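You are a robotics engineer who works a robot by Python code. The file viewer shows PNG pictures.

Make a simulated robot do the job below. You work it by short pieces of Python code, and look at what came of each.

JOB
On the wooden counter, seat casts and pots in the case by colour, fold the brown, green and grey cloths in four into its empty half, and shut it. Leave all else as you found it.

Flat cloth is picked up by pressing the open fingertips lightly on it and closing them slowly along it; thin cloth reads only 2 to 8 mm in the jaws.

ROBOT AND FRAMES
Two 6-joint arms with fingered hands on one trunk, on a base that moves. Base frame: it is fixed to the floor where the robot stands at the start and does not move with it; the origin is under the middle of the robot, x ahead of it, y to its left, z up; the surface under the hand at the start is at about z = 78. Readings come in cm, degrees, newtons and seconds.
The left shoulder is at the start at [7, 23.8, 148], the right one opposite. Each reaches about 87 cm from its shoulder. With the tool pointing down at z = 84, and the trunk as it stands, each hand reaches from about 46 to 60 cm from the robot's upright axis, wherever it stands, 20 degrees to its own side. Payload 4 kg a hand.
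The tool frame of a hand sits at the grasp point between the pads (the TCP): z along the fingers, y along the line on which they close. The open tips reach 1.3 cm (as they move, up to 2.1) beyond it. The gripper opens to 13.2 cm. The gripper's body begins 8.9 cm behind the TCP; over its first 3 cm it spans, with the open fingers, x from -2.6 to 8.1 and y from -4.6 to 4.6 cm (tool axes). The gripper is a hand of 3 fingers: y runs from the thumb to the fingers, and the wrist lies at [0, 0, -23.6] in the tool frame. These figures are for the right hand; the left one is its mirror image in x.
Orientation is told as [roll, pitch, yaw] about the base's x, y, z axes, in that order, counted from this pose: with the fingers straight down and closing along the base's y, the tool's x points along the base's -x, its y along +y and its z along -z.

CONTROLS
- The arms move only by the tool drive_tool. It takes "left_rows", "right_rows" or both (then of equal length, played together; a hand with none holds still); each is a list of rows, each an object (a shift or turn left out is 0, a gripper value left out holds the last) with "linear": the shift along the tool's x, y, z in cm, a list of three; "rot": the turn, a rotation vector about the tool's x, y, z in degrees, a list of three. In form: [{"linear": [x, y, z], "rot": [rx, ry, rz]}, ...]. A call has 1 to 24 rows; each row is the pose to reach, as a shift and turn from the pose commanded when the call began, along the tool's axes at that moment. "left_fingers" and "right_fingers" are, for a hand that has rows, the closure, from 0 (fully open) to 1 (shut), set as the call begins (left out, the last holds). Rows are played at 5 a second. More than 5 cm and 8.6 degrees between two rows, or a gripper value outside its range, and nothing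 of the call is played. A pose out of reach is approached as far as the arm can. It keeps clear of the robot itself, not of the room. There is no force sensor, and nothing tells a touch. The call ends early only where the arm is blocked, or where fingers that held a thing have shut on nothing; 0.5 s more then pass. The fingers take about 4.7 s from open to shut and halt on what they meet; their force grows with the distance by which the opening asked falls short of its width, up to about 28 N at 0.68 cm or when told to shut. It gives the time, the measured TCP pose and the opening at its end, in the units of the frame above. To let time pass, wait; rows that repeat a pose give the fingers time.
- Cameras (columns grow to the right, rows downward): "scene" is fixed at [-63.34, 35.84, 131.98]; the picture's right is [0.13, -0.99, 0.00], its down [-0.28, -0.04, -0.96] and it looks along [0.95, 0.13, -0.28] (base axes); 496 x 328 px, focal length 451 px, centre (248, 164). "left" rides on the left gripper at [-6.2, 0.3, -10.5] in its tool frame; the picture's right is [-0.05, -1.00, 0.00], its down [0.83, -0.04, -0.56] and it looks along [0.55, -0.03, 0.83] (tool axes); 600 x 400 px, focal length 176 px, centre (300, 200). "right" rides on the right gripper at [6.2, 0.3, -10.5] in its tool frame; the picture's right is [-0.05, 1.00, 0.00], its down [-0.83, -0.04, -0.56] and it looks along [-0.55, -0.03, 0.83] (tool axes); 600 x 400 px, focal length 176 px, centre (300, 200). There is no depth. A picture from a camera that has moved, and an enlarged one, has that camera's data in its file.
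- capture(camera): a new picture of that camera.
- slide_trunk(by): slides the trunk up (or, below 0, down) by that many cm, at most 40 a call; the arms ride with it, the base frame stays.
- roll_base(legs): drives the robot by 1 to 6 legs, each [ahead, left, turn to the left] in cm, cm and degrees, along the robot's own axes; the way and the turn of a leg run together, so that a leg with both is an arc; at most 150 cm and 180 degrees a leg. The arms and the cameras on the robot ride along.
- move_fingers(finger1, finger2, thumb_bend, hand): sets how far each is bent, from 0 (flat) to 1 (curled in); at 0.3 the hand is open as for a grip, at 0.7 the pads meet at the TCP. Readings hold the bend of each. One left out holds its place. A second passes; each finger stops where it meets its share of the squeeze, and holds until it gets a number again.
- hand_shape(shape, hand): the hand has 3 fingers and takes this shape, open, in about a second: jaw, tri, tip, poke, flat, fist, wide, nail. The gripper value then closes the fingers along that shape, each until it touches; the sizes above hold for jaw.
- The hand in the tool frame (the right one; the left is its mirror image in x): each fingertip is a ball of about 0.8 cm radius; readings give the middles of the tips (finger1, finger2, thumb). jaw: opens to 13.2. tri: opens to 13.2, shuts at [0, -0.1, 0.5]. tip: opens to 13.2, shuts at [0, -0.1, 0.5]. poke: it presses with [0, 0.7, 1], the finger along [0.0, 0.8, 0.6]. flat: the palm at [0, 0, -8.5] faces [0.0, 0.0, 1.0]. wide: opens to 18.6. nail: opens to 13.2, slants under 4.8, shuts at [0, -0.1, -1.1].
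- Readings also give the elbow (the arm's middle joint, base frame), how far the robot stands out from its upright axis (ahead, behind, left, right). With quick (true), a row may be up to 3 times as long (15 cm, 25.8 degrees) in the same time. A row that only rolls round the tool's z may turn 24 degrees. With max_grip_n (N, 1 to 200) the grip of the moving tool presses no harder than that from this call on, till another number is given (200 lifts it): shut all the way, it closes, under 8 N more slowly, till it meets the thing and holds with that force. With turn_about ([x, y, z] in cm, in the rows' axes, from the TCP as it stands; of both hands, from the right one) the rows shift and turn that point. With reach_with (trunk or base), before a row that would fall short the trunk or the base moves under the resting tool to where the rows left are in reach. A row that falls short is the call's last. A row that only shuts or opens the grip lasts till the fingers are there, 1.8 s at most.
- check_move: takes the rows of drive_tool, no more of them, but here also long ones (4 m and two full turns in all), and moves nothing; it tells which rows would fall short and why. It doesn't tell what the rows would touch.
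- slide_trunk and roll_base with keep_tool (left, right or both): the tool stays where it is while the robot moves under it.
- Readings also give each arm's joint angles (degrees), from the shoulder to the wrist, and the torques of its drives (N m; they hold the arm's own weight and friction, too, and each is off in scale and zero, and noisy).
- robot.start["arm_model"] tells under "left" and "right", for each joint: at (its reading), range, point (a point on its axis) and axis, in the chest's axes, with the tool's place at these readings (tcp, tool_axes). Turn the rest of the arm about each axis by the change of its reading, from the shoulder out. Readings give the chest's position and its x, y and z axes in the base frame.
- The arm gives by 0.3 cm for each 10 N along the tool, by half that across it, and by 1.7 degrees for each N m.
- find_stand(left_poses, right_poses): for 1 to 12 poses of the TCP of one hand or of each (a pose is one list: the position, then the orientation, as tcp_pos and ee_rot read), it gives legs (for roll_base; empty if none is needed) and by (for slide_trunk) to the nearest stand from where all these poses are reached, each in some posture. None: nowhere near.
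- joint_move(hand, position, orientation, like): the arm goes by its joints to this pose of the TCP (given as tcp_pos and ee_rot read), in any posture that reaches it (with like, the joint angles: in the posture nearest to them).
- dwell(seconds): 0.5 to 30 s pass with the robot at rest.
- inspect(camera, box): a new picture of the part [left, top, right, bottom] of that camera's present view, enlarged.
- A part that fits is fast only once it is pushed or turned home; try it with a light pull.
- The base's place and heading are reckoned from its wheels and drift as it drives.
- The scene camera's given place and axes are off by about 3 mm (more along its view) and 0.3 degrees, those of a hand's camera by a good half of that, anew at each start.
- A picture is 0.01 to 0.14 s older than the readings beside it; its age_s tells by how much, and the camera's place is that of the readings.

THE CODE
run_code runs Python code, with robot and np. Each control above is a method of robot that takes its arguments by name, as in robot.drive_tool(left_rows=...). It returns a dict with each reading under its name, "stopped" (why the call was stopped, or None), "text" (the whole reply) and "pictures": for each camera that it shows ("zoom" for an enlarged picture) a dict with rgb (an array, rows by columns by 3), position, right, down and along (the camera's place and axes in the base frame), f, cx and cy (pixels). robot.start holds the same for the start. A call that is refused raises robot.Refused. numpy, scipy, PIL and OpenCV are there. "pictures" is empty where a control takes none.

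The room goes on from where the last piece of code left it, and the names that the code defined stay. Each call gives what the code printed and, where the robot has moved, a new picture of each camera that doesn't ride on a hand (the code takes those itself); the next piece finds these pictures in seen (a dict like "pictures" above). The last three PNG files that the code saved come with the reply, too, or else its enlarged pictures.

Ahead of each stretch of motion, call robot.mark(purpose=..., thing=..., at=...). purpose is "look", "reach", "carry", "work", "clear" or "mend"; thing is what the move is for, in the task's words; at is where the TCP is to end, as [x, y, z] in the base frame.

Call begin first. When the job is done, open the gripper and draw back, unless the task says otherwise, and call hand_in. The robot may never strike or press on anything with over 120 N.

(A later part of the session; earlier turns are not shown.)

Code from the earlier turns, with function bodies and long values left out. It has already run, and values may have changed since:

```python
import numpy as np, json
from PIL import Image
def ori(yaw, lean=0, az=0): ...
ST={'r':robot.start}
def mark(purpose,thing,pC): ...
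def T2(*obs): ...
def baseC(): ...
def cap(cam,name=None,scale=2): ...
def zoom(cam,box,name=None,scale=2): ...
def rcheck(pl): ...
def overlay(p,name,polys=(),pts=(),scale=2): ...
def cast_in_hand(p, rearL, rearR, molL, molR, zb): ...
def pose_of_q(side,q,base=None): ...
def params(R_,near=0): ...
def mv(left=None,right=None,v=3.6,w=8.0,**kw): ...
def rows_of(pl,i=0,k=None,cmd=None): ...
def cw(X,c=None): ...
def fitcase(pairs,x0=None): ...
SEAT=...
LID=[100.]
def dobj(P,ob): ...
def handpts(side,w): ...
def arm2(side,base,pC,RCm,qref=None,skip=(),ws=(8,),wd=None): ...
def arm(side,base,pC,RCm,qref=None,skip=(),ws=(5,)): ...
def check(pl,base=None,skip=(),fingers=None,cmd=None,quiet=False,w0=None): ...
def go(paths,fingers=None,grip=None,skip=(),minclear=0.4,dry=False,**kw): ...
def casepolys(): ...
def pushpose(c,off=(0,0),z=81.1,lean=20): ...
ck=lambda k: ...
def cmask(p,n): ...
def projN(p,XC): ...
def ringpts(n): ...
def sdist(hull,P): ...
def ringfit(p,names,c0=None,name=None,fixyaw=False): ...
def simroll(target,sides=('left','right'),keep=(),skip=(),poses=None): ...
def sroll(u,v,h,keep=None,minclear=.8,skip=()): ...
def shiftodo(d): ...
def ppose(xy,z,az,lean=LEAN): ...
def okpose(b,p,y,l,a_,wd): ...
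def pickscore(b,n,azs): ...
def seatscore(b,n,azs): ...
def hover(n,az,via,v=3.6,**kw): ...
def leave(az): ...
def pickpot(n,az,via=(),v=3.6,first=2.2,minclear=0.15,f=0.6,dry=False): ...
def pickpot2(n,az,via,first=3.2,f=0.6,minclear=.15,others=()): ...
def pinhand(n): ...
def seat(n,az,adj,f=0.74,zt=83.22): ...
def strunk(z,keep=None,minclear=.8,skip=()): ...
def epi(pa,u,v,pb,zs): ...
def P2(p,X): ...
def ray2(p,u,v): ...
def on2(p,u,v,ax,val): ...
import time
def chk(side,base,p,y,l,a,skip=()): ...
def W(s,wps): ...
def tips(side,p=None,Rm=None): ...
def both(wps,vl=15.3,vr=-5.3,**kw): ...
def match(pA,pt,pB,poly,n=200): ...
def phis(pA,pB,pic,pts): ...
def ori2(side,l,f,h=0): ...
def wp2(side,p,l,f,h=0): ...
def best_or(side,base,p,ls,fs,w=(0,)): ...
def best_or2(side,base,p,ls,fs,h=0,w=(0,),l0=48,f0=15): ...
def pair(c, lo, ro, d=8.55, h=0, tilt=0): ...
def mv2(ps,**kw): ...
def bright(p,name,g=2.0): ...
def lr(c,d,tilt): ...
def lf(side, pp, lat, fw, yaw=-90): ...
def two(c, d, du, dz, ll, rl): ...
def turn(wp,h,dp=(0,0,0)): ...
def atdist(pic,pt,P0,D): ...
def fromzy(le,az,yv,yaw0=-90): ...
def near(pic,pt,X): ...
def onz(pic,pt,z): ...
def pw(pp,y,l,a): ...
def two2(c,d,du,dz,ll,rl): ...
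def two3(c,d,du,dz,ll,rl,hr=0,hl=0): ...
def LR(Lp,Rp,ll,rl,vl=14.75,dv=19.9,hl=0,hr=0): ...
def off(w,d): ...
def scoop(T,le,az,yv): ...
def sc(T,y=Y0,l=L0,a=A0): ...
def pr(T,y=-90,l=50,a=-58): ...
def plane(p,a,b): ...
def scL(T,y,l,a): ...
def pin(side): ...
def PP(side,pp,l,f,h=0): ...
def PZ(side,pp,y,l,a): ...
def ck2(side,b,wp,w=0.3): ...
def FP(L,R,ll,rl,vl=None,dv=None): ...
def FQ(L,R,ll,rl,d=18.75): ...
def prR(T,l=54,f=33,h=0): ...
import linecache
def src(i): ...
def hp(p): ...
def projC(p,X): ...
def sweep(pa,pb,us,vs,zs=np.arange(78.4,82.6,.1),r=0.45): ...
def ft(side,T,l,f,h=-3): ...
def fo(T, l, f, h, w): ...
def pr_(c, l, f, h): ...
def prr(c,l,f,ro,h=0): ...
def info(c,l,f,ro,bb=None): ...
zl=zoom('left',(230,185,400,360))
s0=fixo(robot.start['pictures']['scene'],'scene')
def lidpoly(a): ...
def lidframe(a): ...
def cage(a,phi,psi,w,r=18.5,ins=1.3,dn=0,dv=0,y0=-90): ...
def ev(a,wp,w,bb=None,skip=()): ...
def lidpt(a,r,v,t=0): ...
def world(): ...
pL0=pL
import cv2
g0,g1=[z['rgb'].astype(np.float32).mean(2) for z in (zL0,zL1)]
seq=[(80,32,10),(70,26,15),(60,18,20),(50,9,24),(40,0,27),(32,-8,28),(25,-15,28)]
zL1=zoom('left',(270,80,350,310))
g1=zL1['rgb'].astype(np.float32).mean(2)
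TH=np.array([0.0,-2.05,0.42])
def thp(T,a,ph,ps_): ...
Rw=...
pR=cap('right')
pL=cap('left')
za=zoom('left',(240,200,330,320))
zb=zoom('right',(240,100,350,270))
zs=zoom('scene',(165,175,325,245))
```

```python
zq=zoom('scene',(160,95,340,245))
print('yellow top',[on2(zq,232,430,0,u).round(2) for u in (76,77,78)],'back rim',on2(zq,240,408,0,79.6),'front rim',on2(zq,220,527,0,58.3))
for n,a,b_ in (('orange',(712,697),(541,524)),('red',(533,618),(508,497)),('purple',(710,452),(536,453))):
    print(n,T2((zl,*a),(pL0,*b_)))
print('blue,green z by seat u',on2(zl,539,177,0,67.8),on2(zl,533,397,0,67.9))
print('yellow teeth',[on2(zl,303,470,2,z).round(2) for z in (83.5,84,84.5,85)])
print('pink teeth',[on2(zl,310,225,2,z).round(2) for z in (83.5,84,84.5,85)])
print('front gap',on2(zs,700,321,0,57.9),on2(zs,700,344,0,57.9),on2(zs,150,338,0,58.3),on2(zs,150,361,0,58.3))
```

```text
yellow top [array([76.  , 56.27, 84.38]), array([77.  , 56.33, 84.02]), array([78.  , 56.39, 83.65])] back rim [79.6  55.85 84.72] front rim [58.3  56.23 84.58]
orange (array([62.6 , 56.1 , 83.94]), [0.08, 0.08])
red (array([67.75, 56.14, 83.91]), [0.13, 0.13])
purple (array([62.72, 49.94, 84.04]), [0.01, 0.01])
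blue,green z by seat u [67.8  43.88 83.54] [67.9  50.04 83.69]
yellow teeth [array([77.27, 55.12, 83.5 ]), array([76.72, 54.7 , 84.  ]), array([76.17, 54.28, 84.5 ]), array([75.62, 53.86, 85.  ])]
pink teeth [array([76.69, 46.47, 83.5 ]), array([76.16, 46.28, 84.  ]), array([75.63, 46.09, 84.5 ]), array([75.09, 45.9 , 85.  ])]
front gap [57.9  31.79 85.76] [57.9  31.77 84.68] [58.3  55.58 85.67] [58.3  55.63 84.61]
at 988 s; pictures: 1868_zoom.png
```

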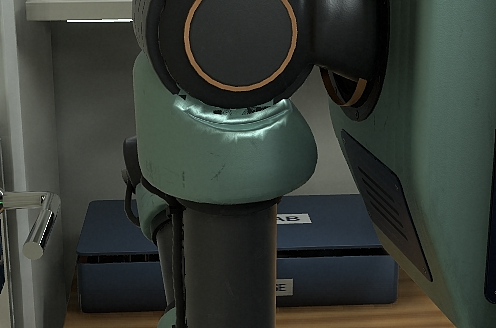

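```python
LID[0]=3.0
cur=Rw[-1]
Rw=[(cur[0]+[-1.5,-3,1.5],*cur[1:]),(cur[0]+[-5,-7,4],cur[1]-6,cur[2]+2,cur[3]-6),(cur[0]+[-9,-10,5.5],cur[1]-12,cur[2]+4,cur[3]-14)]
Lw=[wp2('left',(54,41.3,90.2),14,41,-2),wp2('left',(57.5,40.9,90),12,32,-1),wp2('left',(59.3,40.6,88.2),11,27,0)]
Pd=wp2('left',(59.3,40.6,86.15),11,27,0)
o=arm2('left',baseC(),Pd[0],ori(*Pd[1:]),ws=(0,));print(o[1],o[0],sorted(o[2].items(),key=lambda x:x[1][0])[:4])
r=mv(left=Lw,right=Rw,v=2.2,fingers={'left':1.0,'right':0.0},dry=True)
```

```text
3.0 [ 24.  -9.   0.  93.   5. -91.  -7.] [('lid', (-0.86, 'f0')), ('cfront', (-0.11, 'th0')), ('pot_black', (1.52, 'f0')), ('divider', (1.53, 'th0'))]
left 8 rows; [('lid', 0.22, 'th0', 8), ('cfront', 1.85, 'th0', 8), ('led', 2.0, 'wrist', 7), ('shelf', 2.25, 'wrist', 6)] margin (3.1, 6, array([ 23.,  -9.,   0., 100.,   7., -95.,  -7.])) dq 6 end [ 26.  -9.   0.  94.   5. -94.  -6.]
right 8 rows; [('cright', 1.67, 'th0', 1), ('lid', 1.69, 'th0', 1), ('cfront', 2.97, 'th0', 1)] margin (23.8, 8, array([ -0.,  28.,   0., 120.,  61., -68., -27.])) dq 6 end [ -0.  28.   0. 120.  61. -68. -27.]
at 988 s; pictures: scene
```

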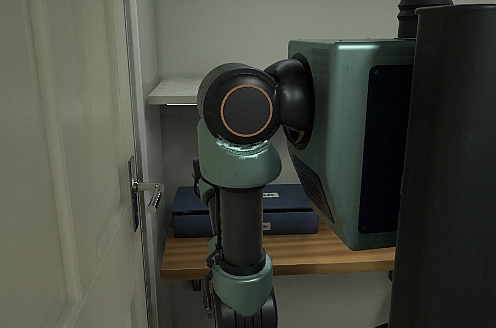

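```python
Lw=[wp2('left',(54,41.6,90.4),16,41,-2),wp2('left',(57.6,41.8,90.2),15,32,-1),wp2('left',(59.4,42,88.6),15,26,0)]
mark('reach','case lid',Lw[-1][0])
r=mv(left=Lw,right=Rw,v=2.0,fingers={'left':1.0,'right':0.0},minclear=0.3)
print(tips('left'),ST['r']['left_fingertips'],ST['r']['right_gripper_width'])
tq0=np.array(ST['r'].get('left_joint torques',ST['r'].get('left_torques',[0]*7)));print([k for k in ST['r'] if k.startswith('left')],tq0)
pR=cap('right');bright(pR,'r.png',1.6)
```

```text
left 9 rows; [('lid', 0.64, 'th0', 9), ('led', 1.76, 'wrist', 8), ('shelf', 2.07, 'wrist', 7), ('cfront', 2.28, 'th0', 9)] margin (12.1, 4, array([ 16.,  -3.,   0., 109.,  18., -91.,  -8.])) dq 6 end [ 28.  -4.   0.  93.  14. -96.  -5.]
right 9 rows; [('cright', 1.6, 'th0', 1), ('lid', 1.63, 'th0', 1), ('cfront', 2.95, 'th0', 1)] margin (23.8, 9, array([ -0.,  28.,   0., 120.,  61., -68., -27.])) dq 6 end [ -0.  28.   0. 120.  61. -68. -27.]
t 990.5 stopped None base [ -0.6  20.5   7.1 122.7]
  left [59.31 41.92 88.67] z [ 0.42 -0.26 -0.87] y [ 0.9  -0.    0.44] w 0.0 q [27.2, -4.5, 0.0, 93.6, 13.7, -96.2, -4.9] err [-0.09 -0.08  0.07]
  right [52.46  9.22 92.97] z [ 0.47  0.69 -0.55] y [0.4  0.4  0.83] w 13.12 q [-0.8, 28.6, 0.0, 121.0, 61.6, -67.3, -25.8] err [-0.12 -0.03  0.11]
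[[59.77 40.63 88.8 ]
 [60.03 43.01 88.16]
 [58.99 41.92 88.26]] [[-1.23, 0.47, 0.42], [1.25, 0.42, 0.47], [0.05, -0.47, 0.22]] 13.12
['left_tcp_pos', 'left_ee_rot', 'left_gripper_width', 'left_shape', 'left_bend', 'left_fingertips', 'left_joint angles', 'left_joint torques', 'left_elbow', "left joints allow a turn about the tool's z of"] [11.5  -1.71 -0.17  6.79  0.34  0.38 -0.01]
at 991 s; pictures: scene, r.png
```

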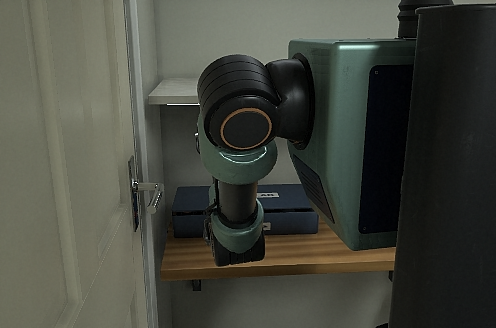

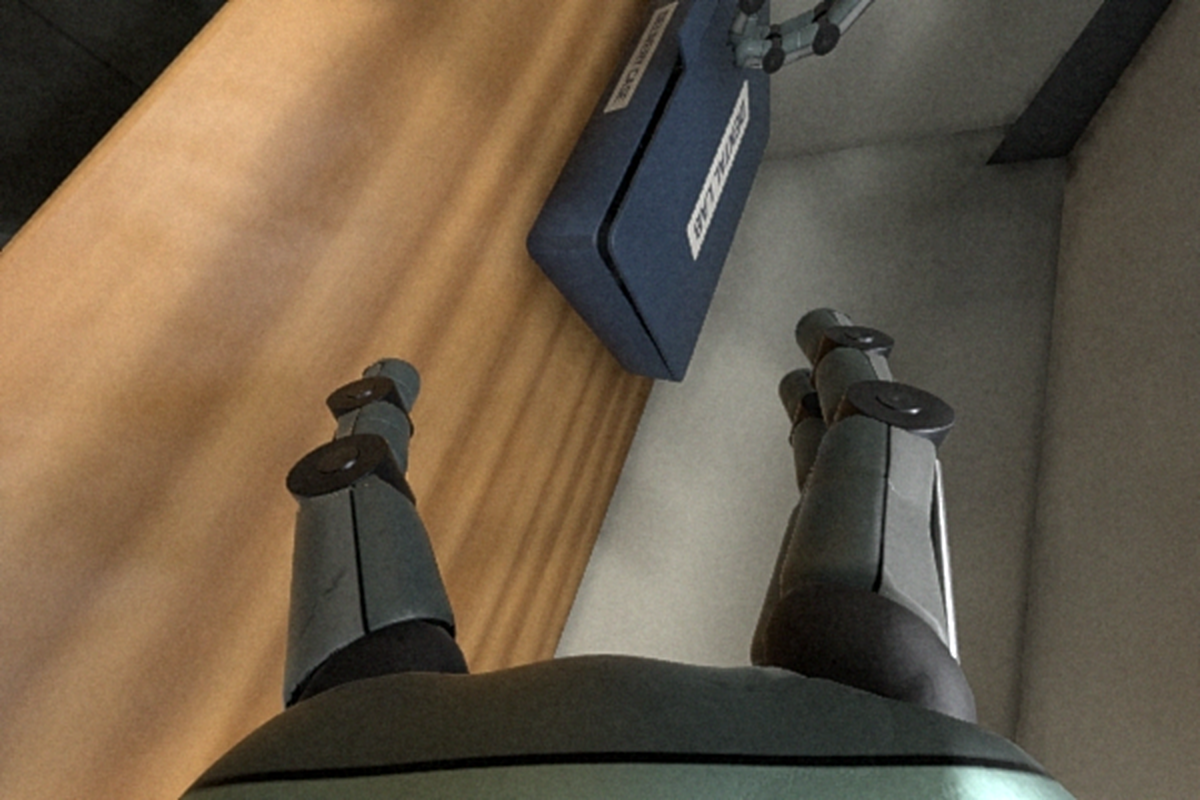

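```python
Pd=wp2('left',(59.4,42,86.2),15,26,0)
mark('work','case lid',Pd[0])
r=mv(left=[wp2('left',(59.4,42,87.7),15,26,0),Pd],v=[0.8,0.35],skip=('lid','cfront','divider'),minclear=0.0)
print(tips('left'),ST['r']['left_fingertips'],np.array(ST['r']['left_joint torques'])-tq0)
zb=zoom('right',(250,0,400,200));bright(zb,'zb.png',2.0)
zs=zoom('scene',(165,175,325,245));bright(zs,'zs.png',2.4)
```

```text
left 7 rows; [('pot_black', 1.01, 'f0', 7), ('led', 2.08, 'wrist', 1), ('shelf', 2.48, 'wrist', 1), ('insert', 2.69, 'th0', 7)] margin (14.3, 6, array([ 26.,  -4.,   0.,  91.,  14., -92.,  -6.])) dq 3 end [ 26.  -4.   0.  91.  14. -92.  -6.]
t 992.4 stopped None base [ -0.7  20.4   7.1 122.7]
  left [59.45 41.8  86.74] z [ 0.43 -0.26 -0.86] y [ 0.89 -0.    0.45] w 0.0 q [25.7, -4.5, 0.0, 91.8, 13.6, -92.6, -6.1] err [ 0.05 -0.2   0.54]
[[59.61 40.54 86.85]
 [59.93 42.89 86.2 ]
 [59.57 41.8  86.77]] [[-1.23, 0.2, 0.3], [1.23, 0.18, 0.39], [0.01, 0.12, 0.03]] [-4.25  1.44 -0.07 -2.7  -0.63 -0.99 -0.01]
at 992 s; pictures: scene, zb.png, zs.png
```

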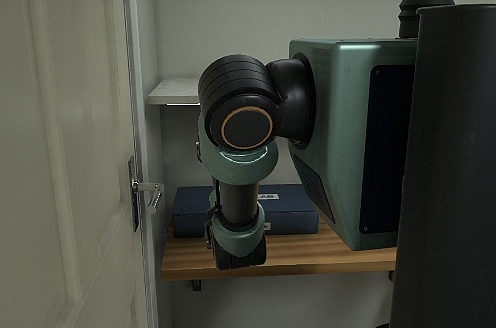

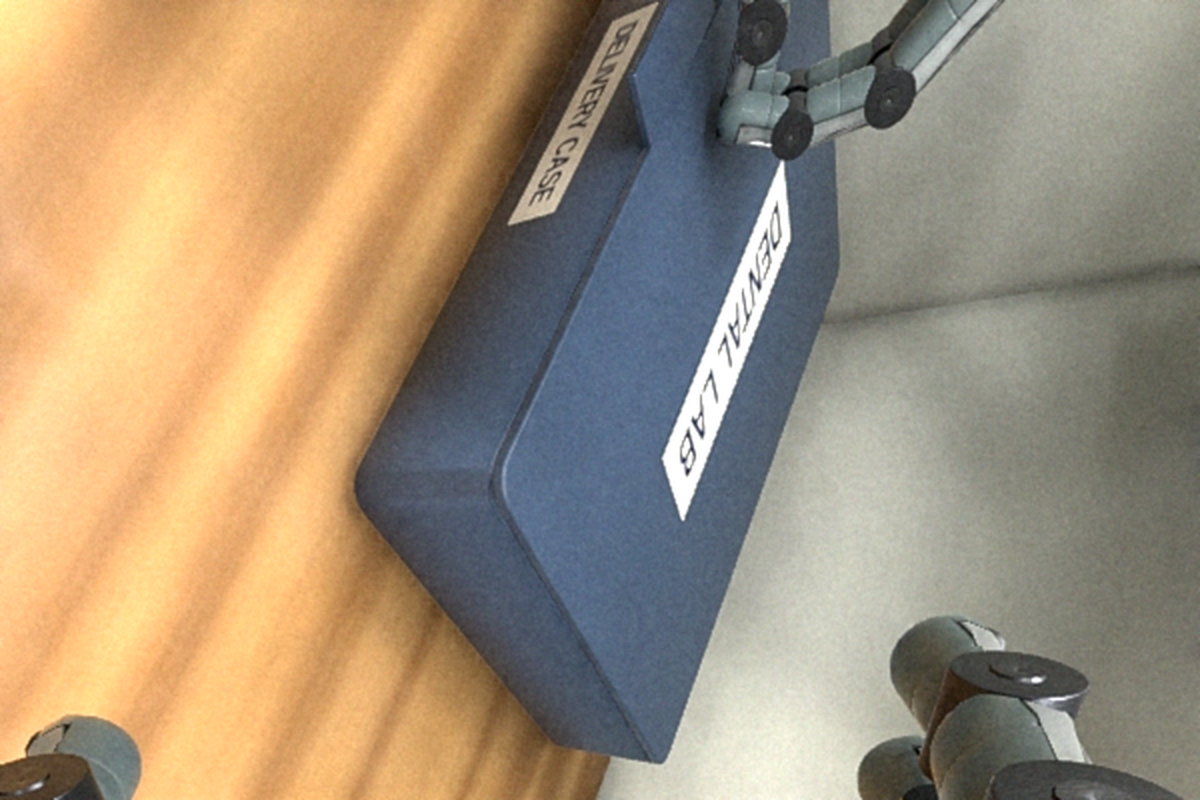

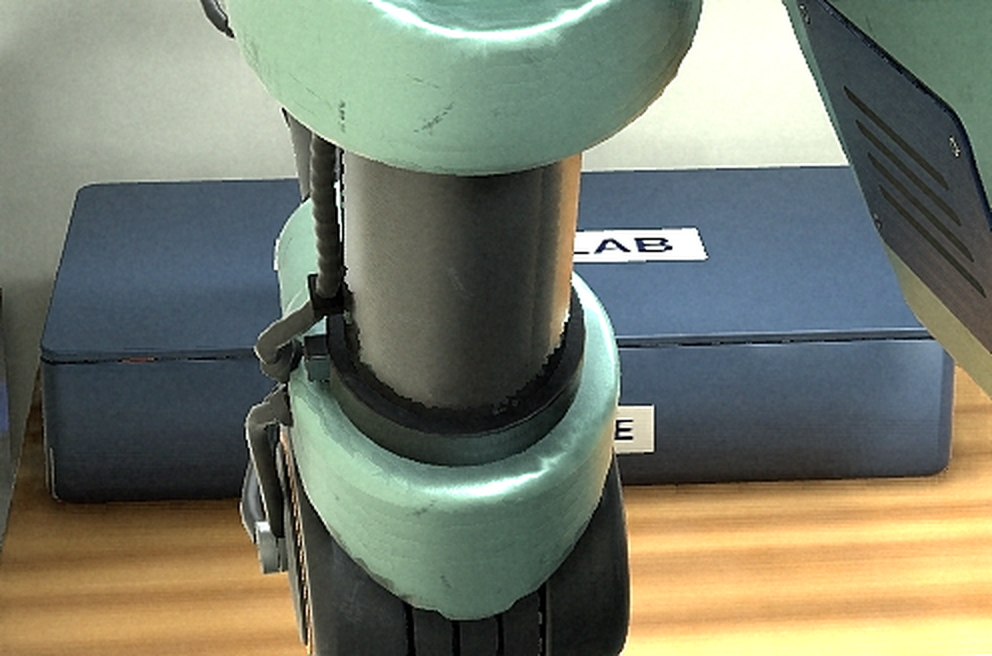

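```python
zA=zoom('scene',(260,200,320,240));zRa=zoom('right',(280,90,340,150))
r=mv(left=[wp2('left',(59.4,42,85.7),15,26,0)],v=0.3,skip=('lid','cfront','divider'),minclear=0.0)
print(tips('left'),np.array(ST['r']['left_joint torques'])-tq0)
zB=zoom('scene',(260,200,320,240));zRb=zoom('right',(280,90,340,150))
def side(a,b_,name,g=2.4):
    im=np.clip(np.hstack([a['rgb'],b_['rgb']]).astype(float)*g,0,255).astype(np.uint8);Image.fromarray(im).resize((int(im.shape[1]*1.4),int(im.shape[0]*1.4)),Image.LANCZOS).save(name)
side(zA,zB,'s.png');side(zRa,zRb,'r.png',2.0)
```

```text
left 3 rows; [('pot_black', 0.58, 'f0', 3), ('insert', 2.19, 'th0', 3)] margin (14.5, 2, array([ 26.,  -4.,   0.,  90.,  14., -92.,  -6.])) dq 4 end [ 26.  -4.   0.  90.  14. -91.  -6.]
t 993.1 stopped None base [ -0.9  20.4   7.1 122.7]
  left [59.34 41.81 86.68] z [ 0.44 -0.26 -0.86] y [ 0.89 -0.    0.45] w 0.0 q [25.5, -4.5, 0.0, 91.8, 13.6, -92.2, -6.2] err [-0.06 -0.19  0.98]
[[59.78 40.46 86.74]
 [59.92 42.91 86.25]
 [59.11 41.78 86.42]] [-6.79  1.63 -0.06 -5.75 -1.14 -1.03  0.  ]
at 993 s; pictures: scene, s.png, r.png
```

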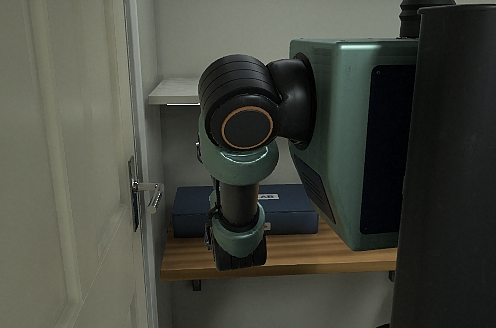

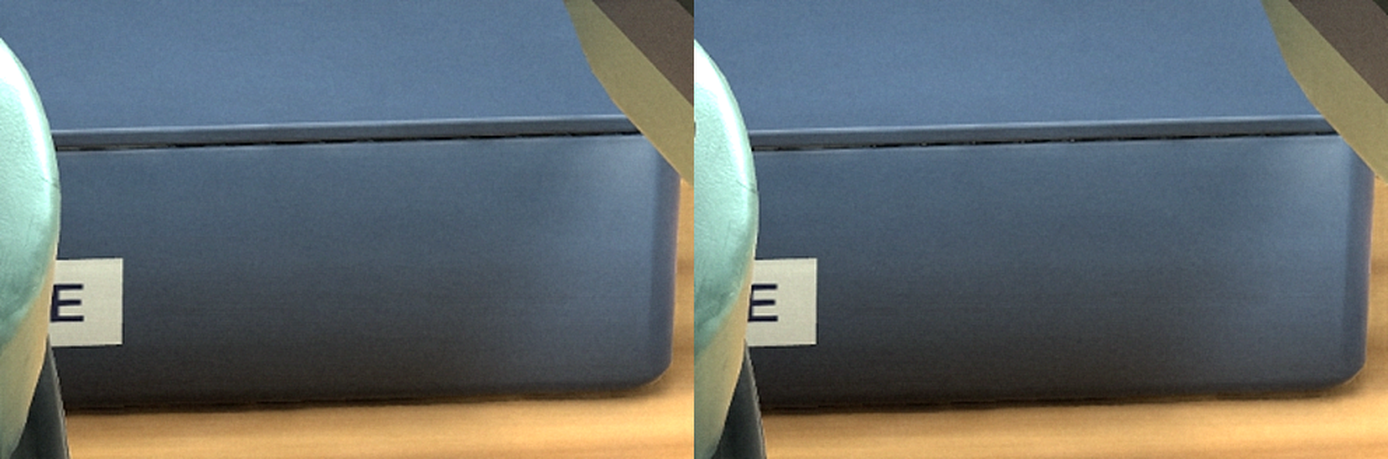

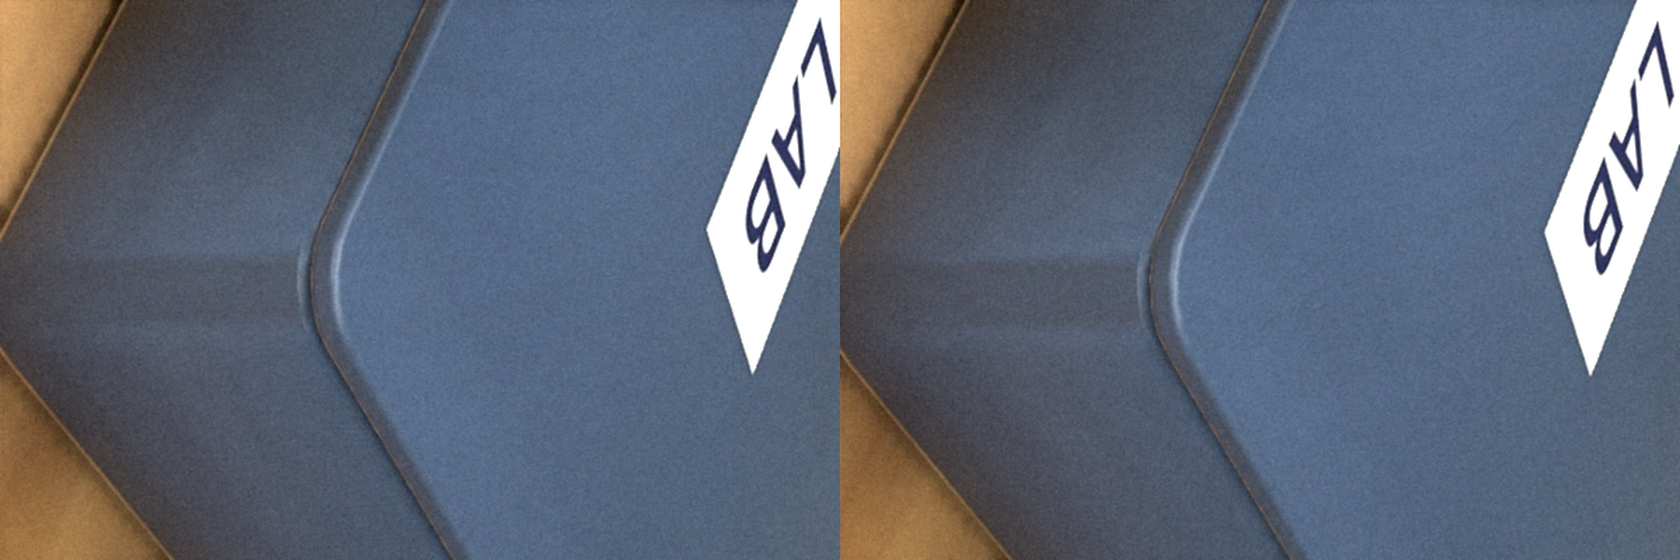

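```python
LID[0]=0.0
mark('clear','case lid',(48,41,93))
r=mv(left=[wp2('left',(59.4,42,87.6),15,26,0),wp2('left',(58.2,41.8,89.6),15,31,-1)],v=[0.8,1.5],skip=('lid','cfront','divider'),minclear=0.0)
time.sleep(1.0)
zC=zoom('scene',(260,200,320,240));zRc=zoom('right',(280,90,340,150))
side(zB,zC,'s.png');side(zRb,zRc,'r.png',2.0)
```

```text
left 5 rows; [('pot_black', 0.77, 'f0', 1), ('led', 2.27, 'wrist', 5), ('insert', 2.43, 'th0', 1), ('shelf', 2.44, 'wrist', 5)] margin (13.6, 5, array([ 23.,  -4.,   0.,  99.,  15., -94.,  -7.])) dq 6 end [ 23.  -4.   0.  99.  15. -94.  -7.]
t 995.2 stopped None base [ -0.6  20.5   7.1 122.7]
  left [58.1  41.73 89.63] z [ 0.49 -0.27 -0.83] y [ 0.86 -0.01  0.51] w 0.0 q [22.9, -4.3, 0.0, 100.5, 14.9, -94.6, -6.5] err [-0.1  -0.07  0.03]
at 995 s; pictures: scene, s.png, r.png
```

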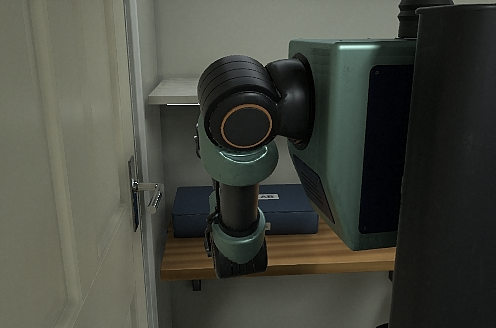

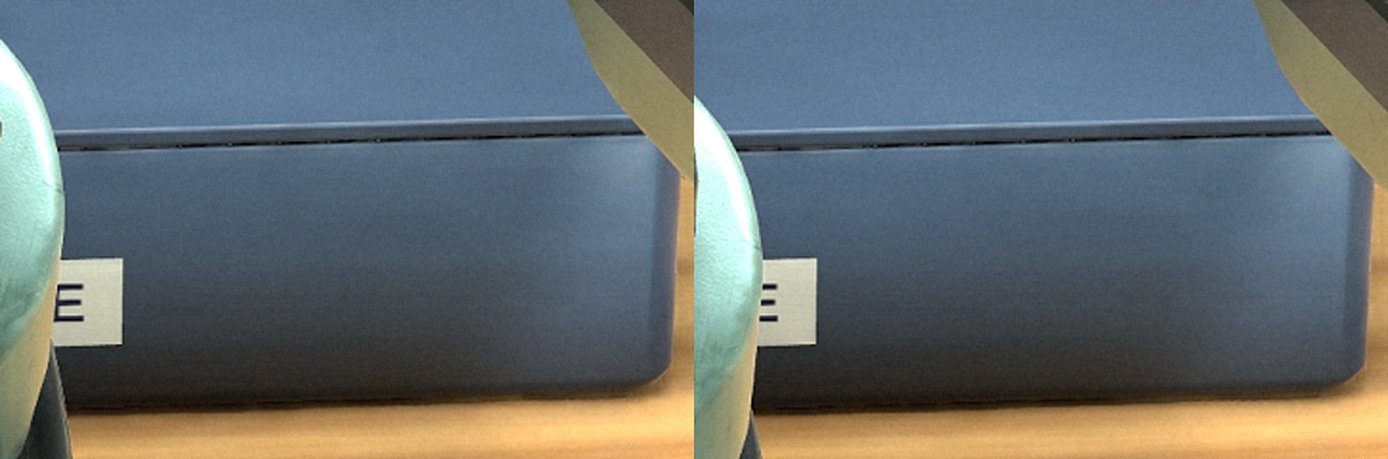

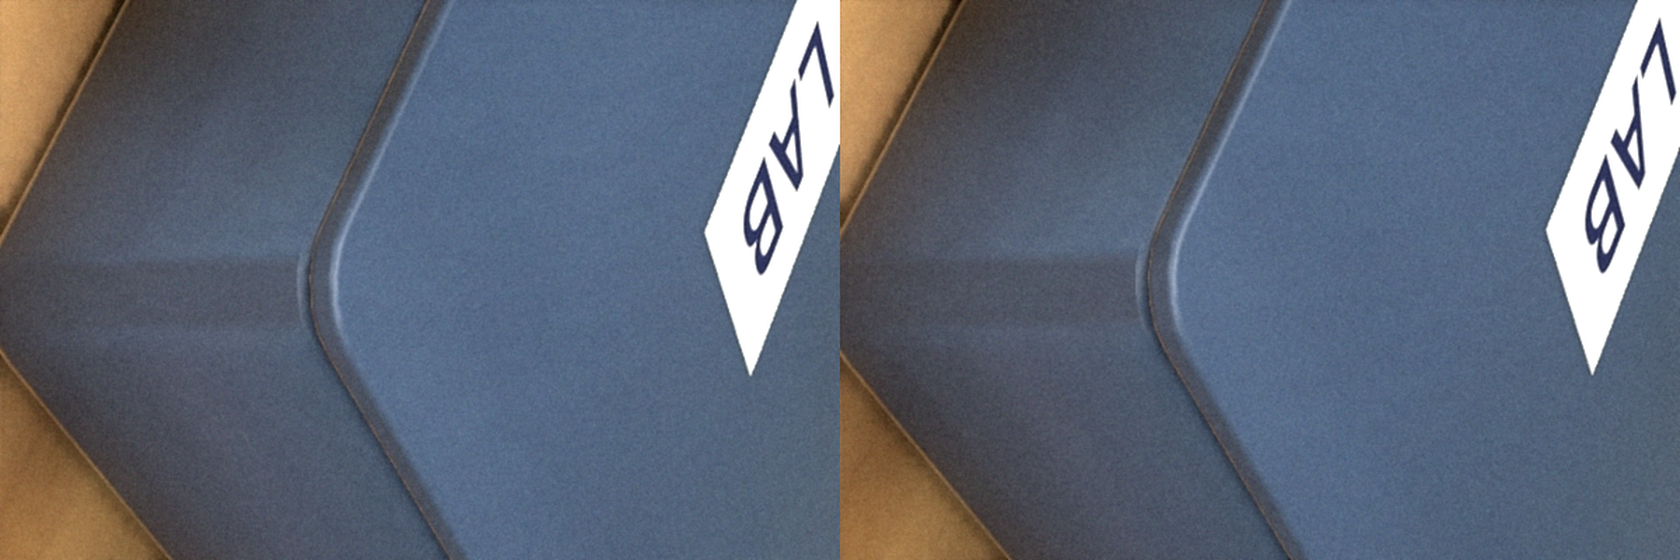

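```python
Lw=[wp2('left',(55,41.3,91.3),15,40,-2),wp2('left',(50.5,40.5,92.5),15,48,-3)]
r=mv(left=Lw,v=1.6,fingers={'left':0.0},minclear=0.8)
if r:
    b=baseC();print(simroll((b[0]-12*np.cos(np.radians(b[2])),b[1]-12*np.sin(np.radians(b[2])),b[2],b[3])))
```

```text
left 7 rows; [('led', 2.57, 'wrist', 1), ('shelf', 2.67, 'wrist', 1), ('lid', 2.88, 'th0', 1)] margin (9.9, 6, array([  3.,  -4.,   0., 124.,  19., -84., -12.])) dq 6 end [  2.  -4.   0. 126.  20. -83. -12.]
t 997.0 stopped None base [ -0.7  20.5   7.1 122.7]
  left [50.35 40.48 92.54] z [ 0.7  -0.3  -0.64] y [ 0.67 -0.04  0.74] w 13.1 q [1.5, -4.2, 0.0, 126.5, 19.7, -83.7, -12.7] err [-0.15 -0.02  0.04]
base move left [('handle', 5.45, 'wrist', np.float64(0.0)), ('counter', 7.88, 'th0', np.float64(0.0)), ('lid', 11.26, 'th0', np.float64(0.0))] margin 10.0 end [38.59 39.02 92.5 ]
base move right [('shelf', 7.5, 'wrist', np.float64(0.0)), ('led', 7.59, 'wrist', np.float64(0.0)), ('counter', 7.65, 'th0', np.float64(0.0))] margin 24.0 end [40.67  7.78 92.86]
5.45
at 997 s; pictures: scene
```

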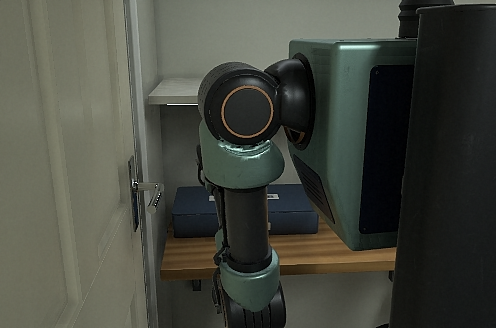

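```python
import re
n=len([k for k in linecache.cache if re.fullmatch(r'code\d+',k)])
calls=[(i,m) for i in range(n-1) for m in re.findall(r'[^m]s?roll\(([-\d\.,\s]+)',src(i))]
print(calls[-25:])
```

```text
[(62, '4,-14.5,-10,'), (74, '2,-1,0'), (75, '0,-1,0,'), (92, '-14,-1,0'), (119, '1,5,0'), (125, '0.6,-13,0,'), (145, '-12,-13,0'), (175, '-12,5,0'), (190, '1,5,0'), (225, '-11,5,0'), (260, '1.3,20.5,8,'), (262, '-0.5,20.8,7,'), (275, '-11,19.5,12,'), (281, '-11,5,0,'), (329, '-28,5,0,'), (344, '-11,5,0'), (350, '-2,5,0'), (365, '-11,5,0'), (378, '-0.5,20.8,7'), (390, '-11,16,0'), (396, '-16.3,14.6,0'), (402, '-16.3,21,0'), (420, '-16.4,12.8,0,'), (430, '-11,3.3,0'), (466, '-0.5,20.8,7')]
at 997 s; pictures: none, as the robot has not moved
```

```python
b=baseC();mark('clear','case',(39.5,39,92.5))
r=sroll(b[0]-11*np.cos(np.radians(b[2])),b[1]-11*np.sin(np.radians(b[2])),b[2])
time.sleep(1.0)
pS=cap('scene');pR=cap('right');pL=cap('left')
im=np.clip(np.hstack([s0['rgb'],pS['rgb']]).astype(float)*1.6,0,255).astype(np.uint8);Image.fromarray(im).resize((1786,590),Image.LANCZOS).save('s.png')
bright(pR,'r.png',1.6);overlay(pL,'l.png',polys=casepolys()[:2])
```

```text
base move left [('handle', 5.45, 'wrist', np.float64(0.0)), ('counter', 7.88, 'th0', np.float64(0.0)), ('lid', 11.26, 'th0', np.float64(0.0))] margin 10.0 end [39.58 39.15 92.5 ]
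base move right [('shelf', 7.5, 'wrist', np.float64(0.0)), ('led', 7.59, 'wrist', np.float64(0.0)), ('counter', 7.65, 'th0', np.float64(0.0))] margin 24.0 end [41.66  7.9  92.86]
t 998.8 stopped None base [-11.3  19.1   7.  122.7]
  left [39.78 39.09 92.5 ] z [ 0.7  -0.3  -0.65] y [ 0.67 -0.04  0.74] w 13.07 q [1.6, -4.2, 0.0, 126.3, 19.7, -83.7, -12.6] err [0. 0. 0.]
  right [41.82  7.81 92.93] z [ 0.47  0.69 -0.55] y [0.4  0.4  0.83] w 13.12 q [-0.7, 28.5, 0.0, 120.7, 61.6, -67.4, -25.9] err [0. 0. 0.]
at 999 s; pictures: scene, s.png, r.png, l.png
```

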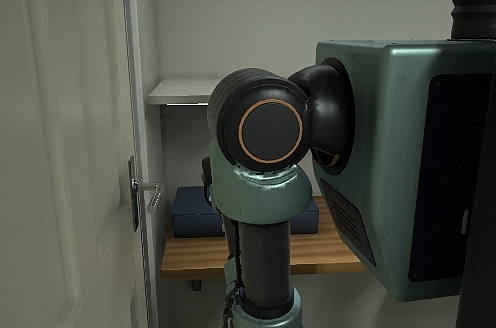

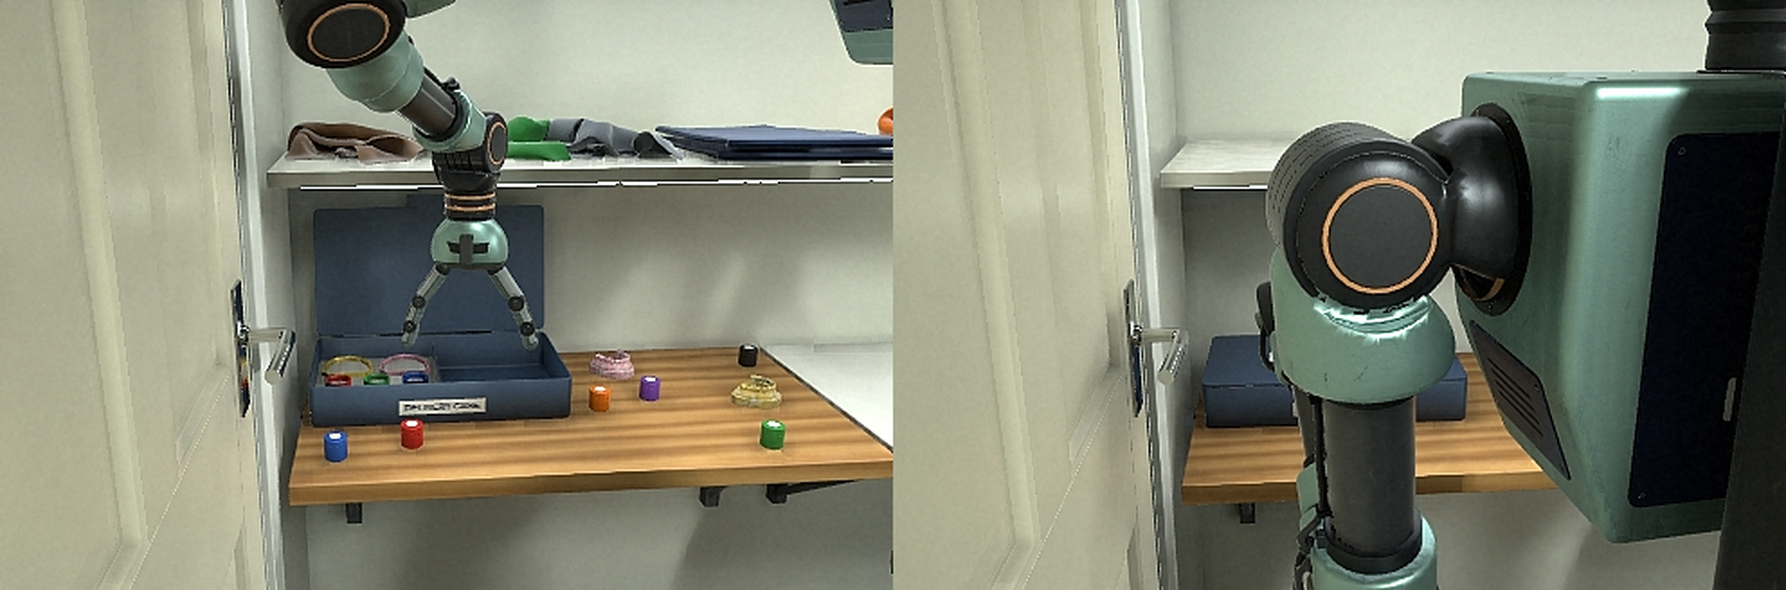

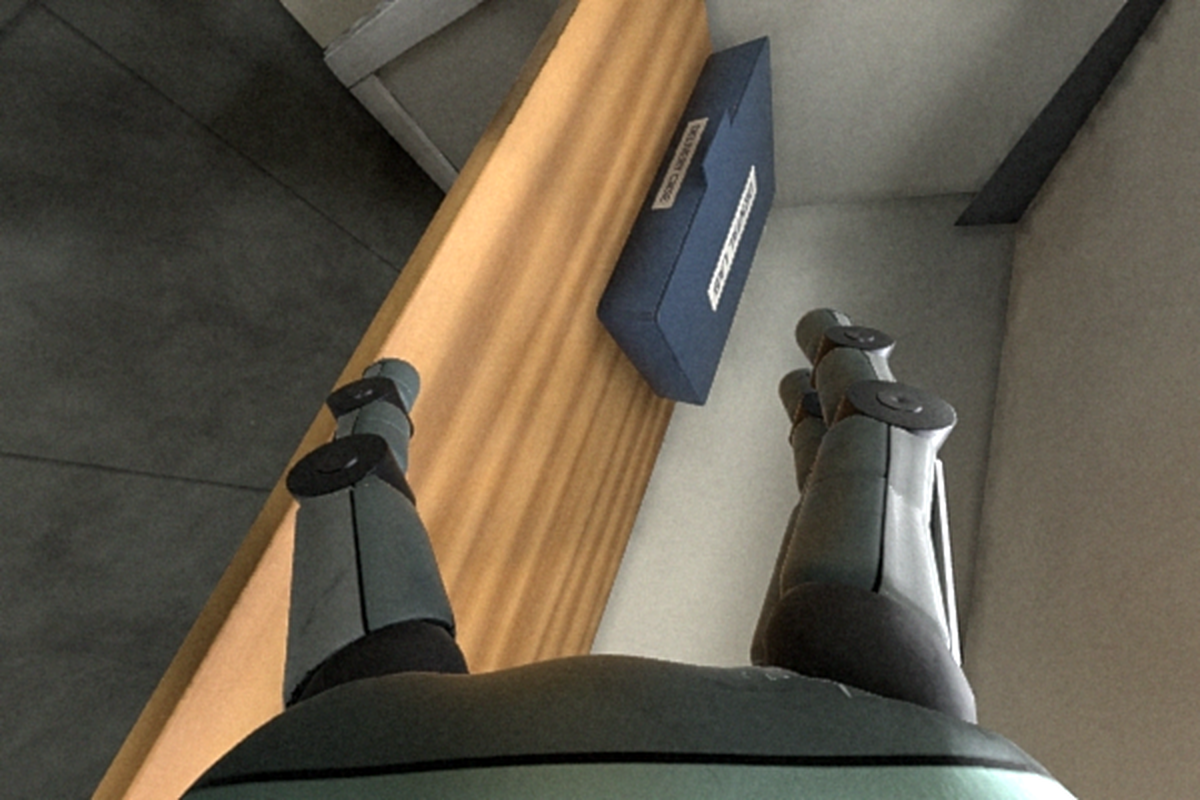

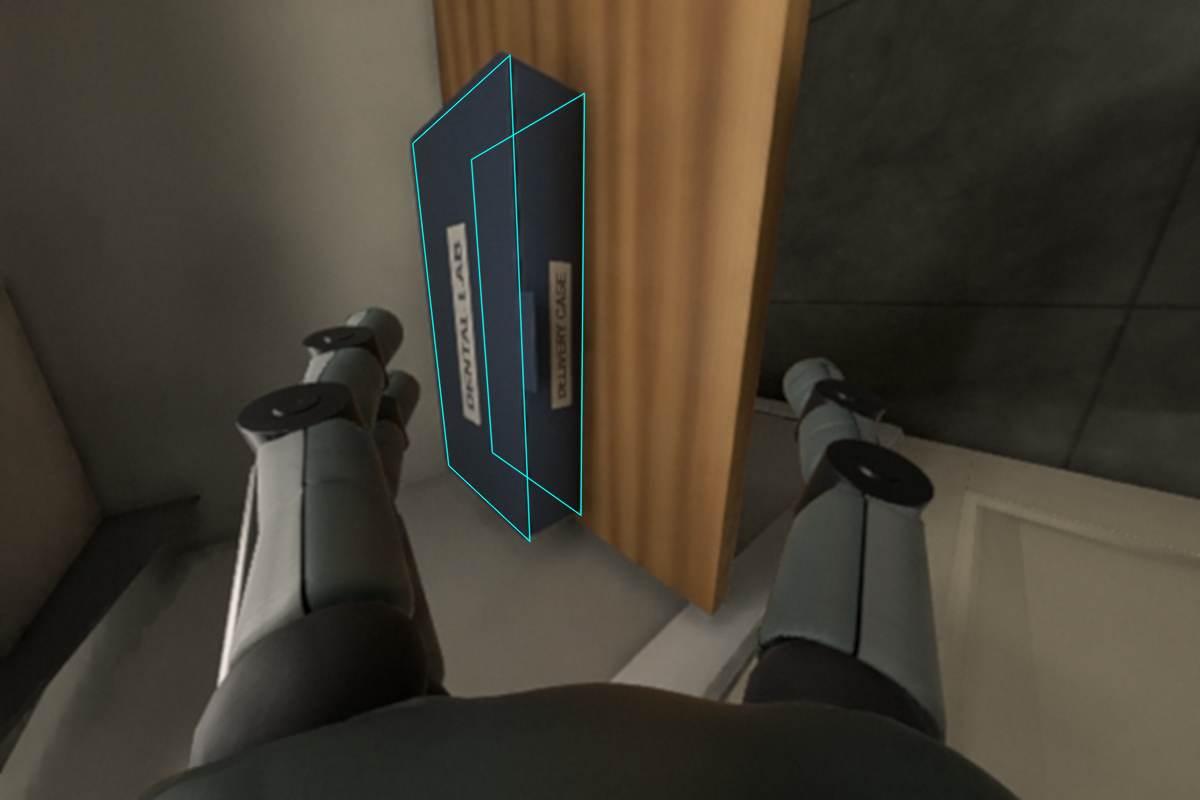

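Request:
hand_in()

```text
Handed in.
```

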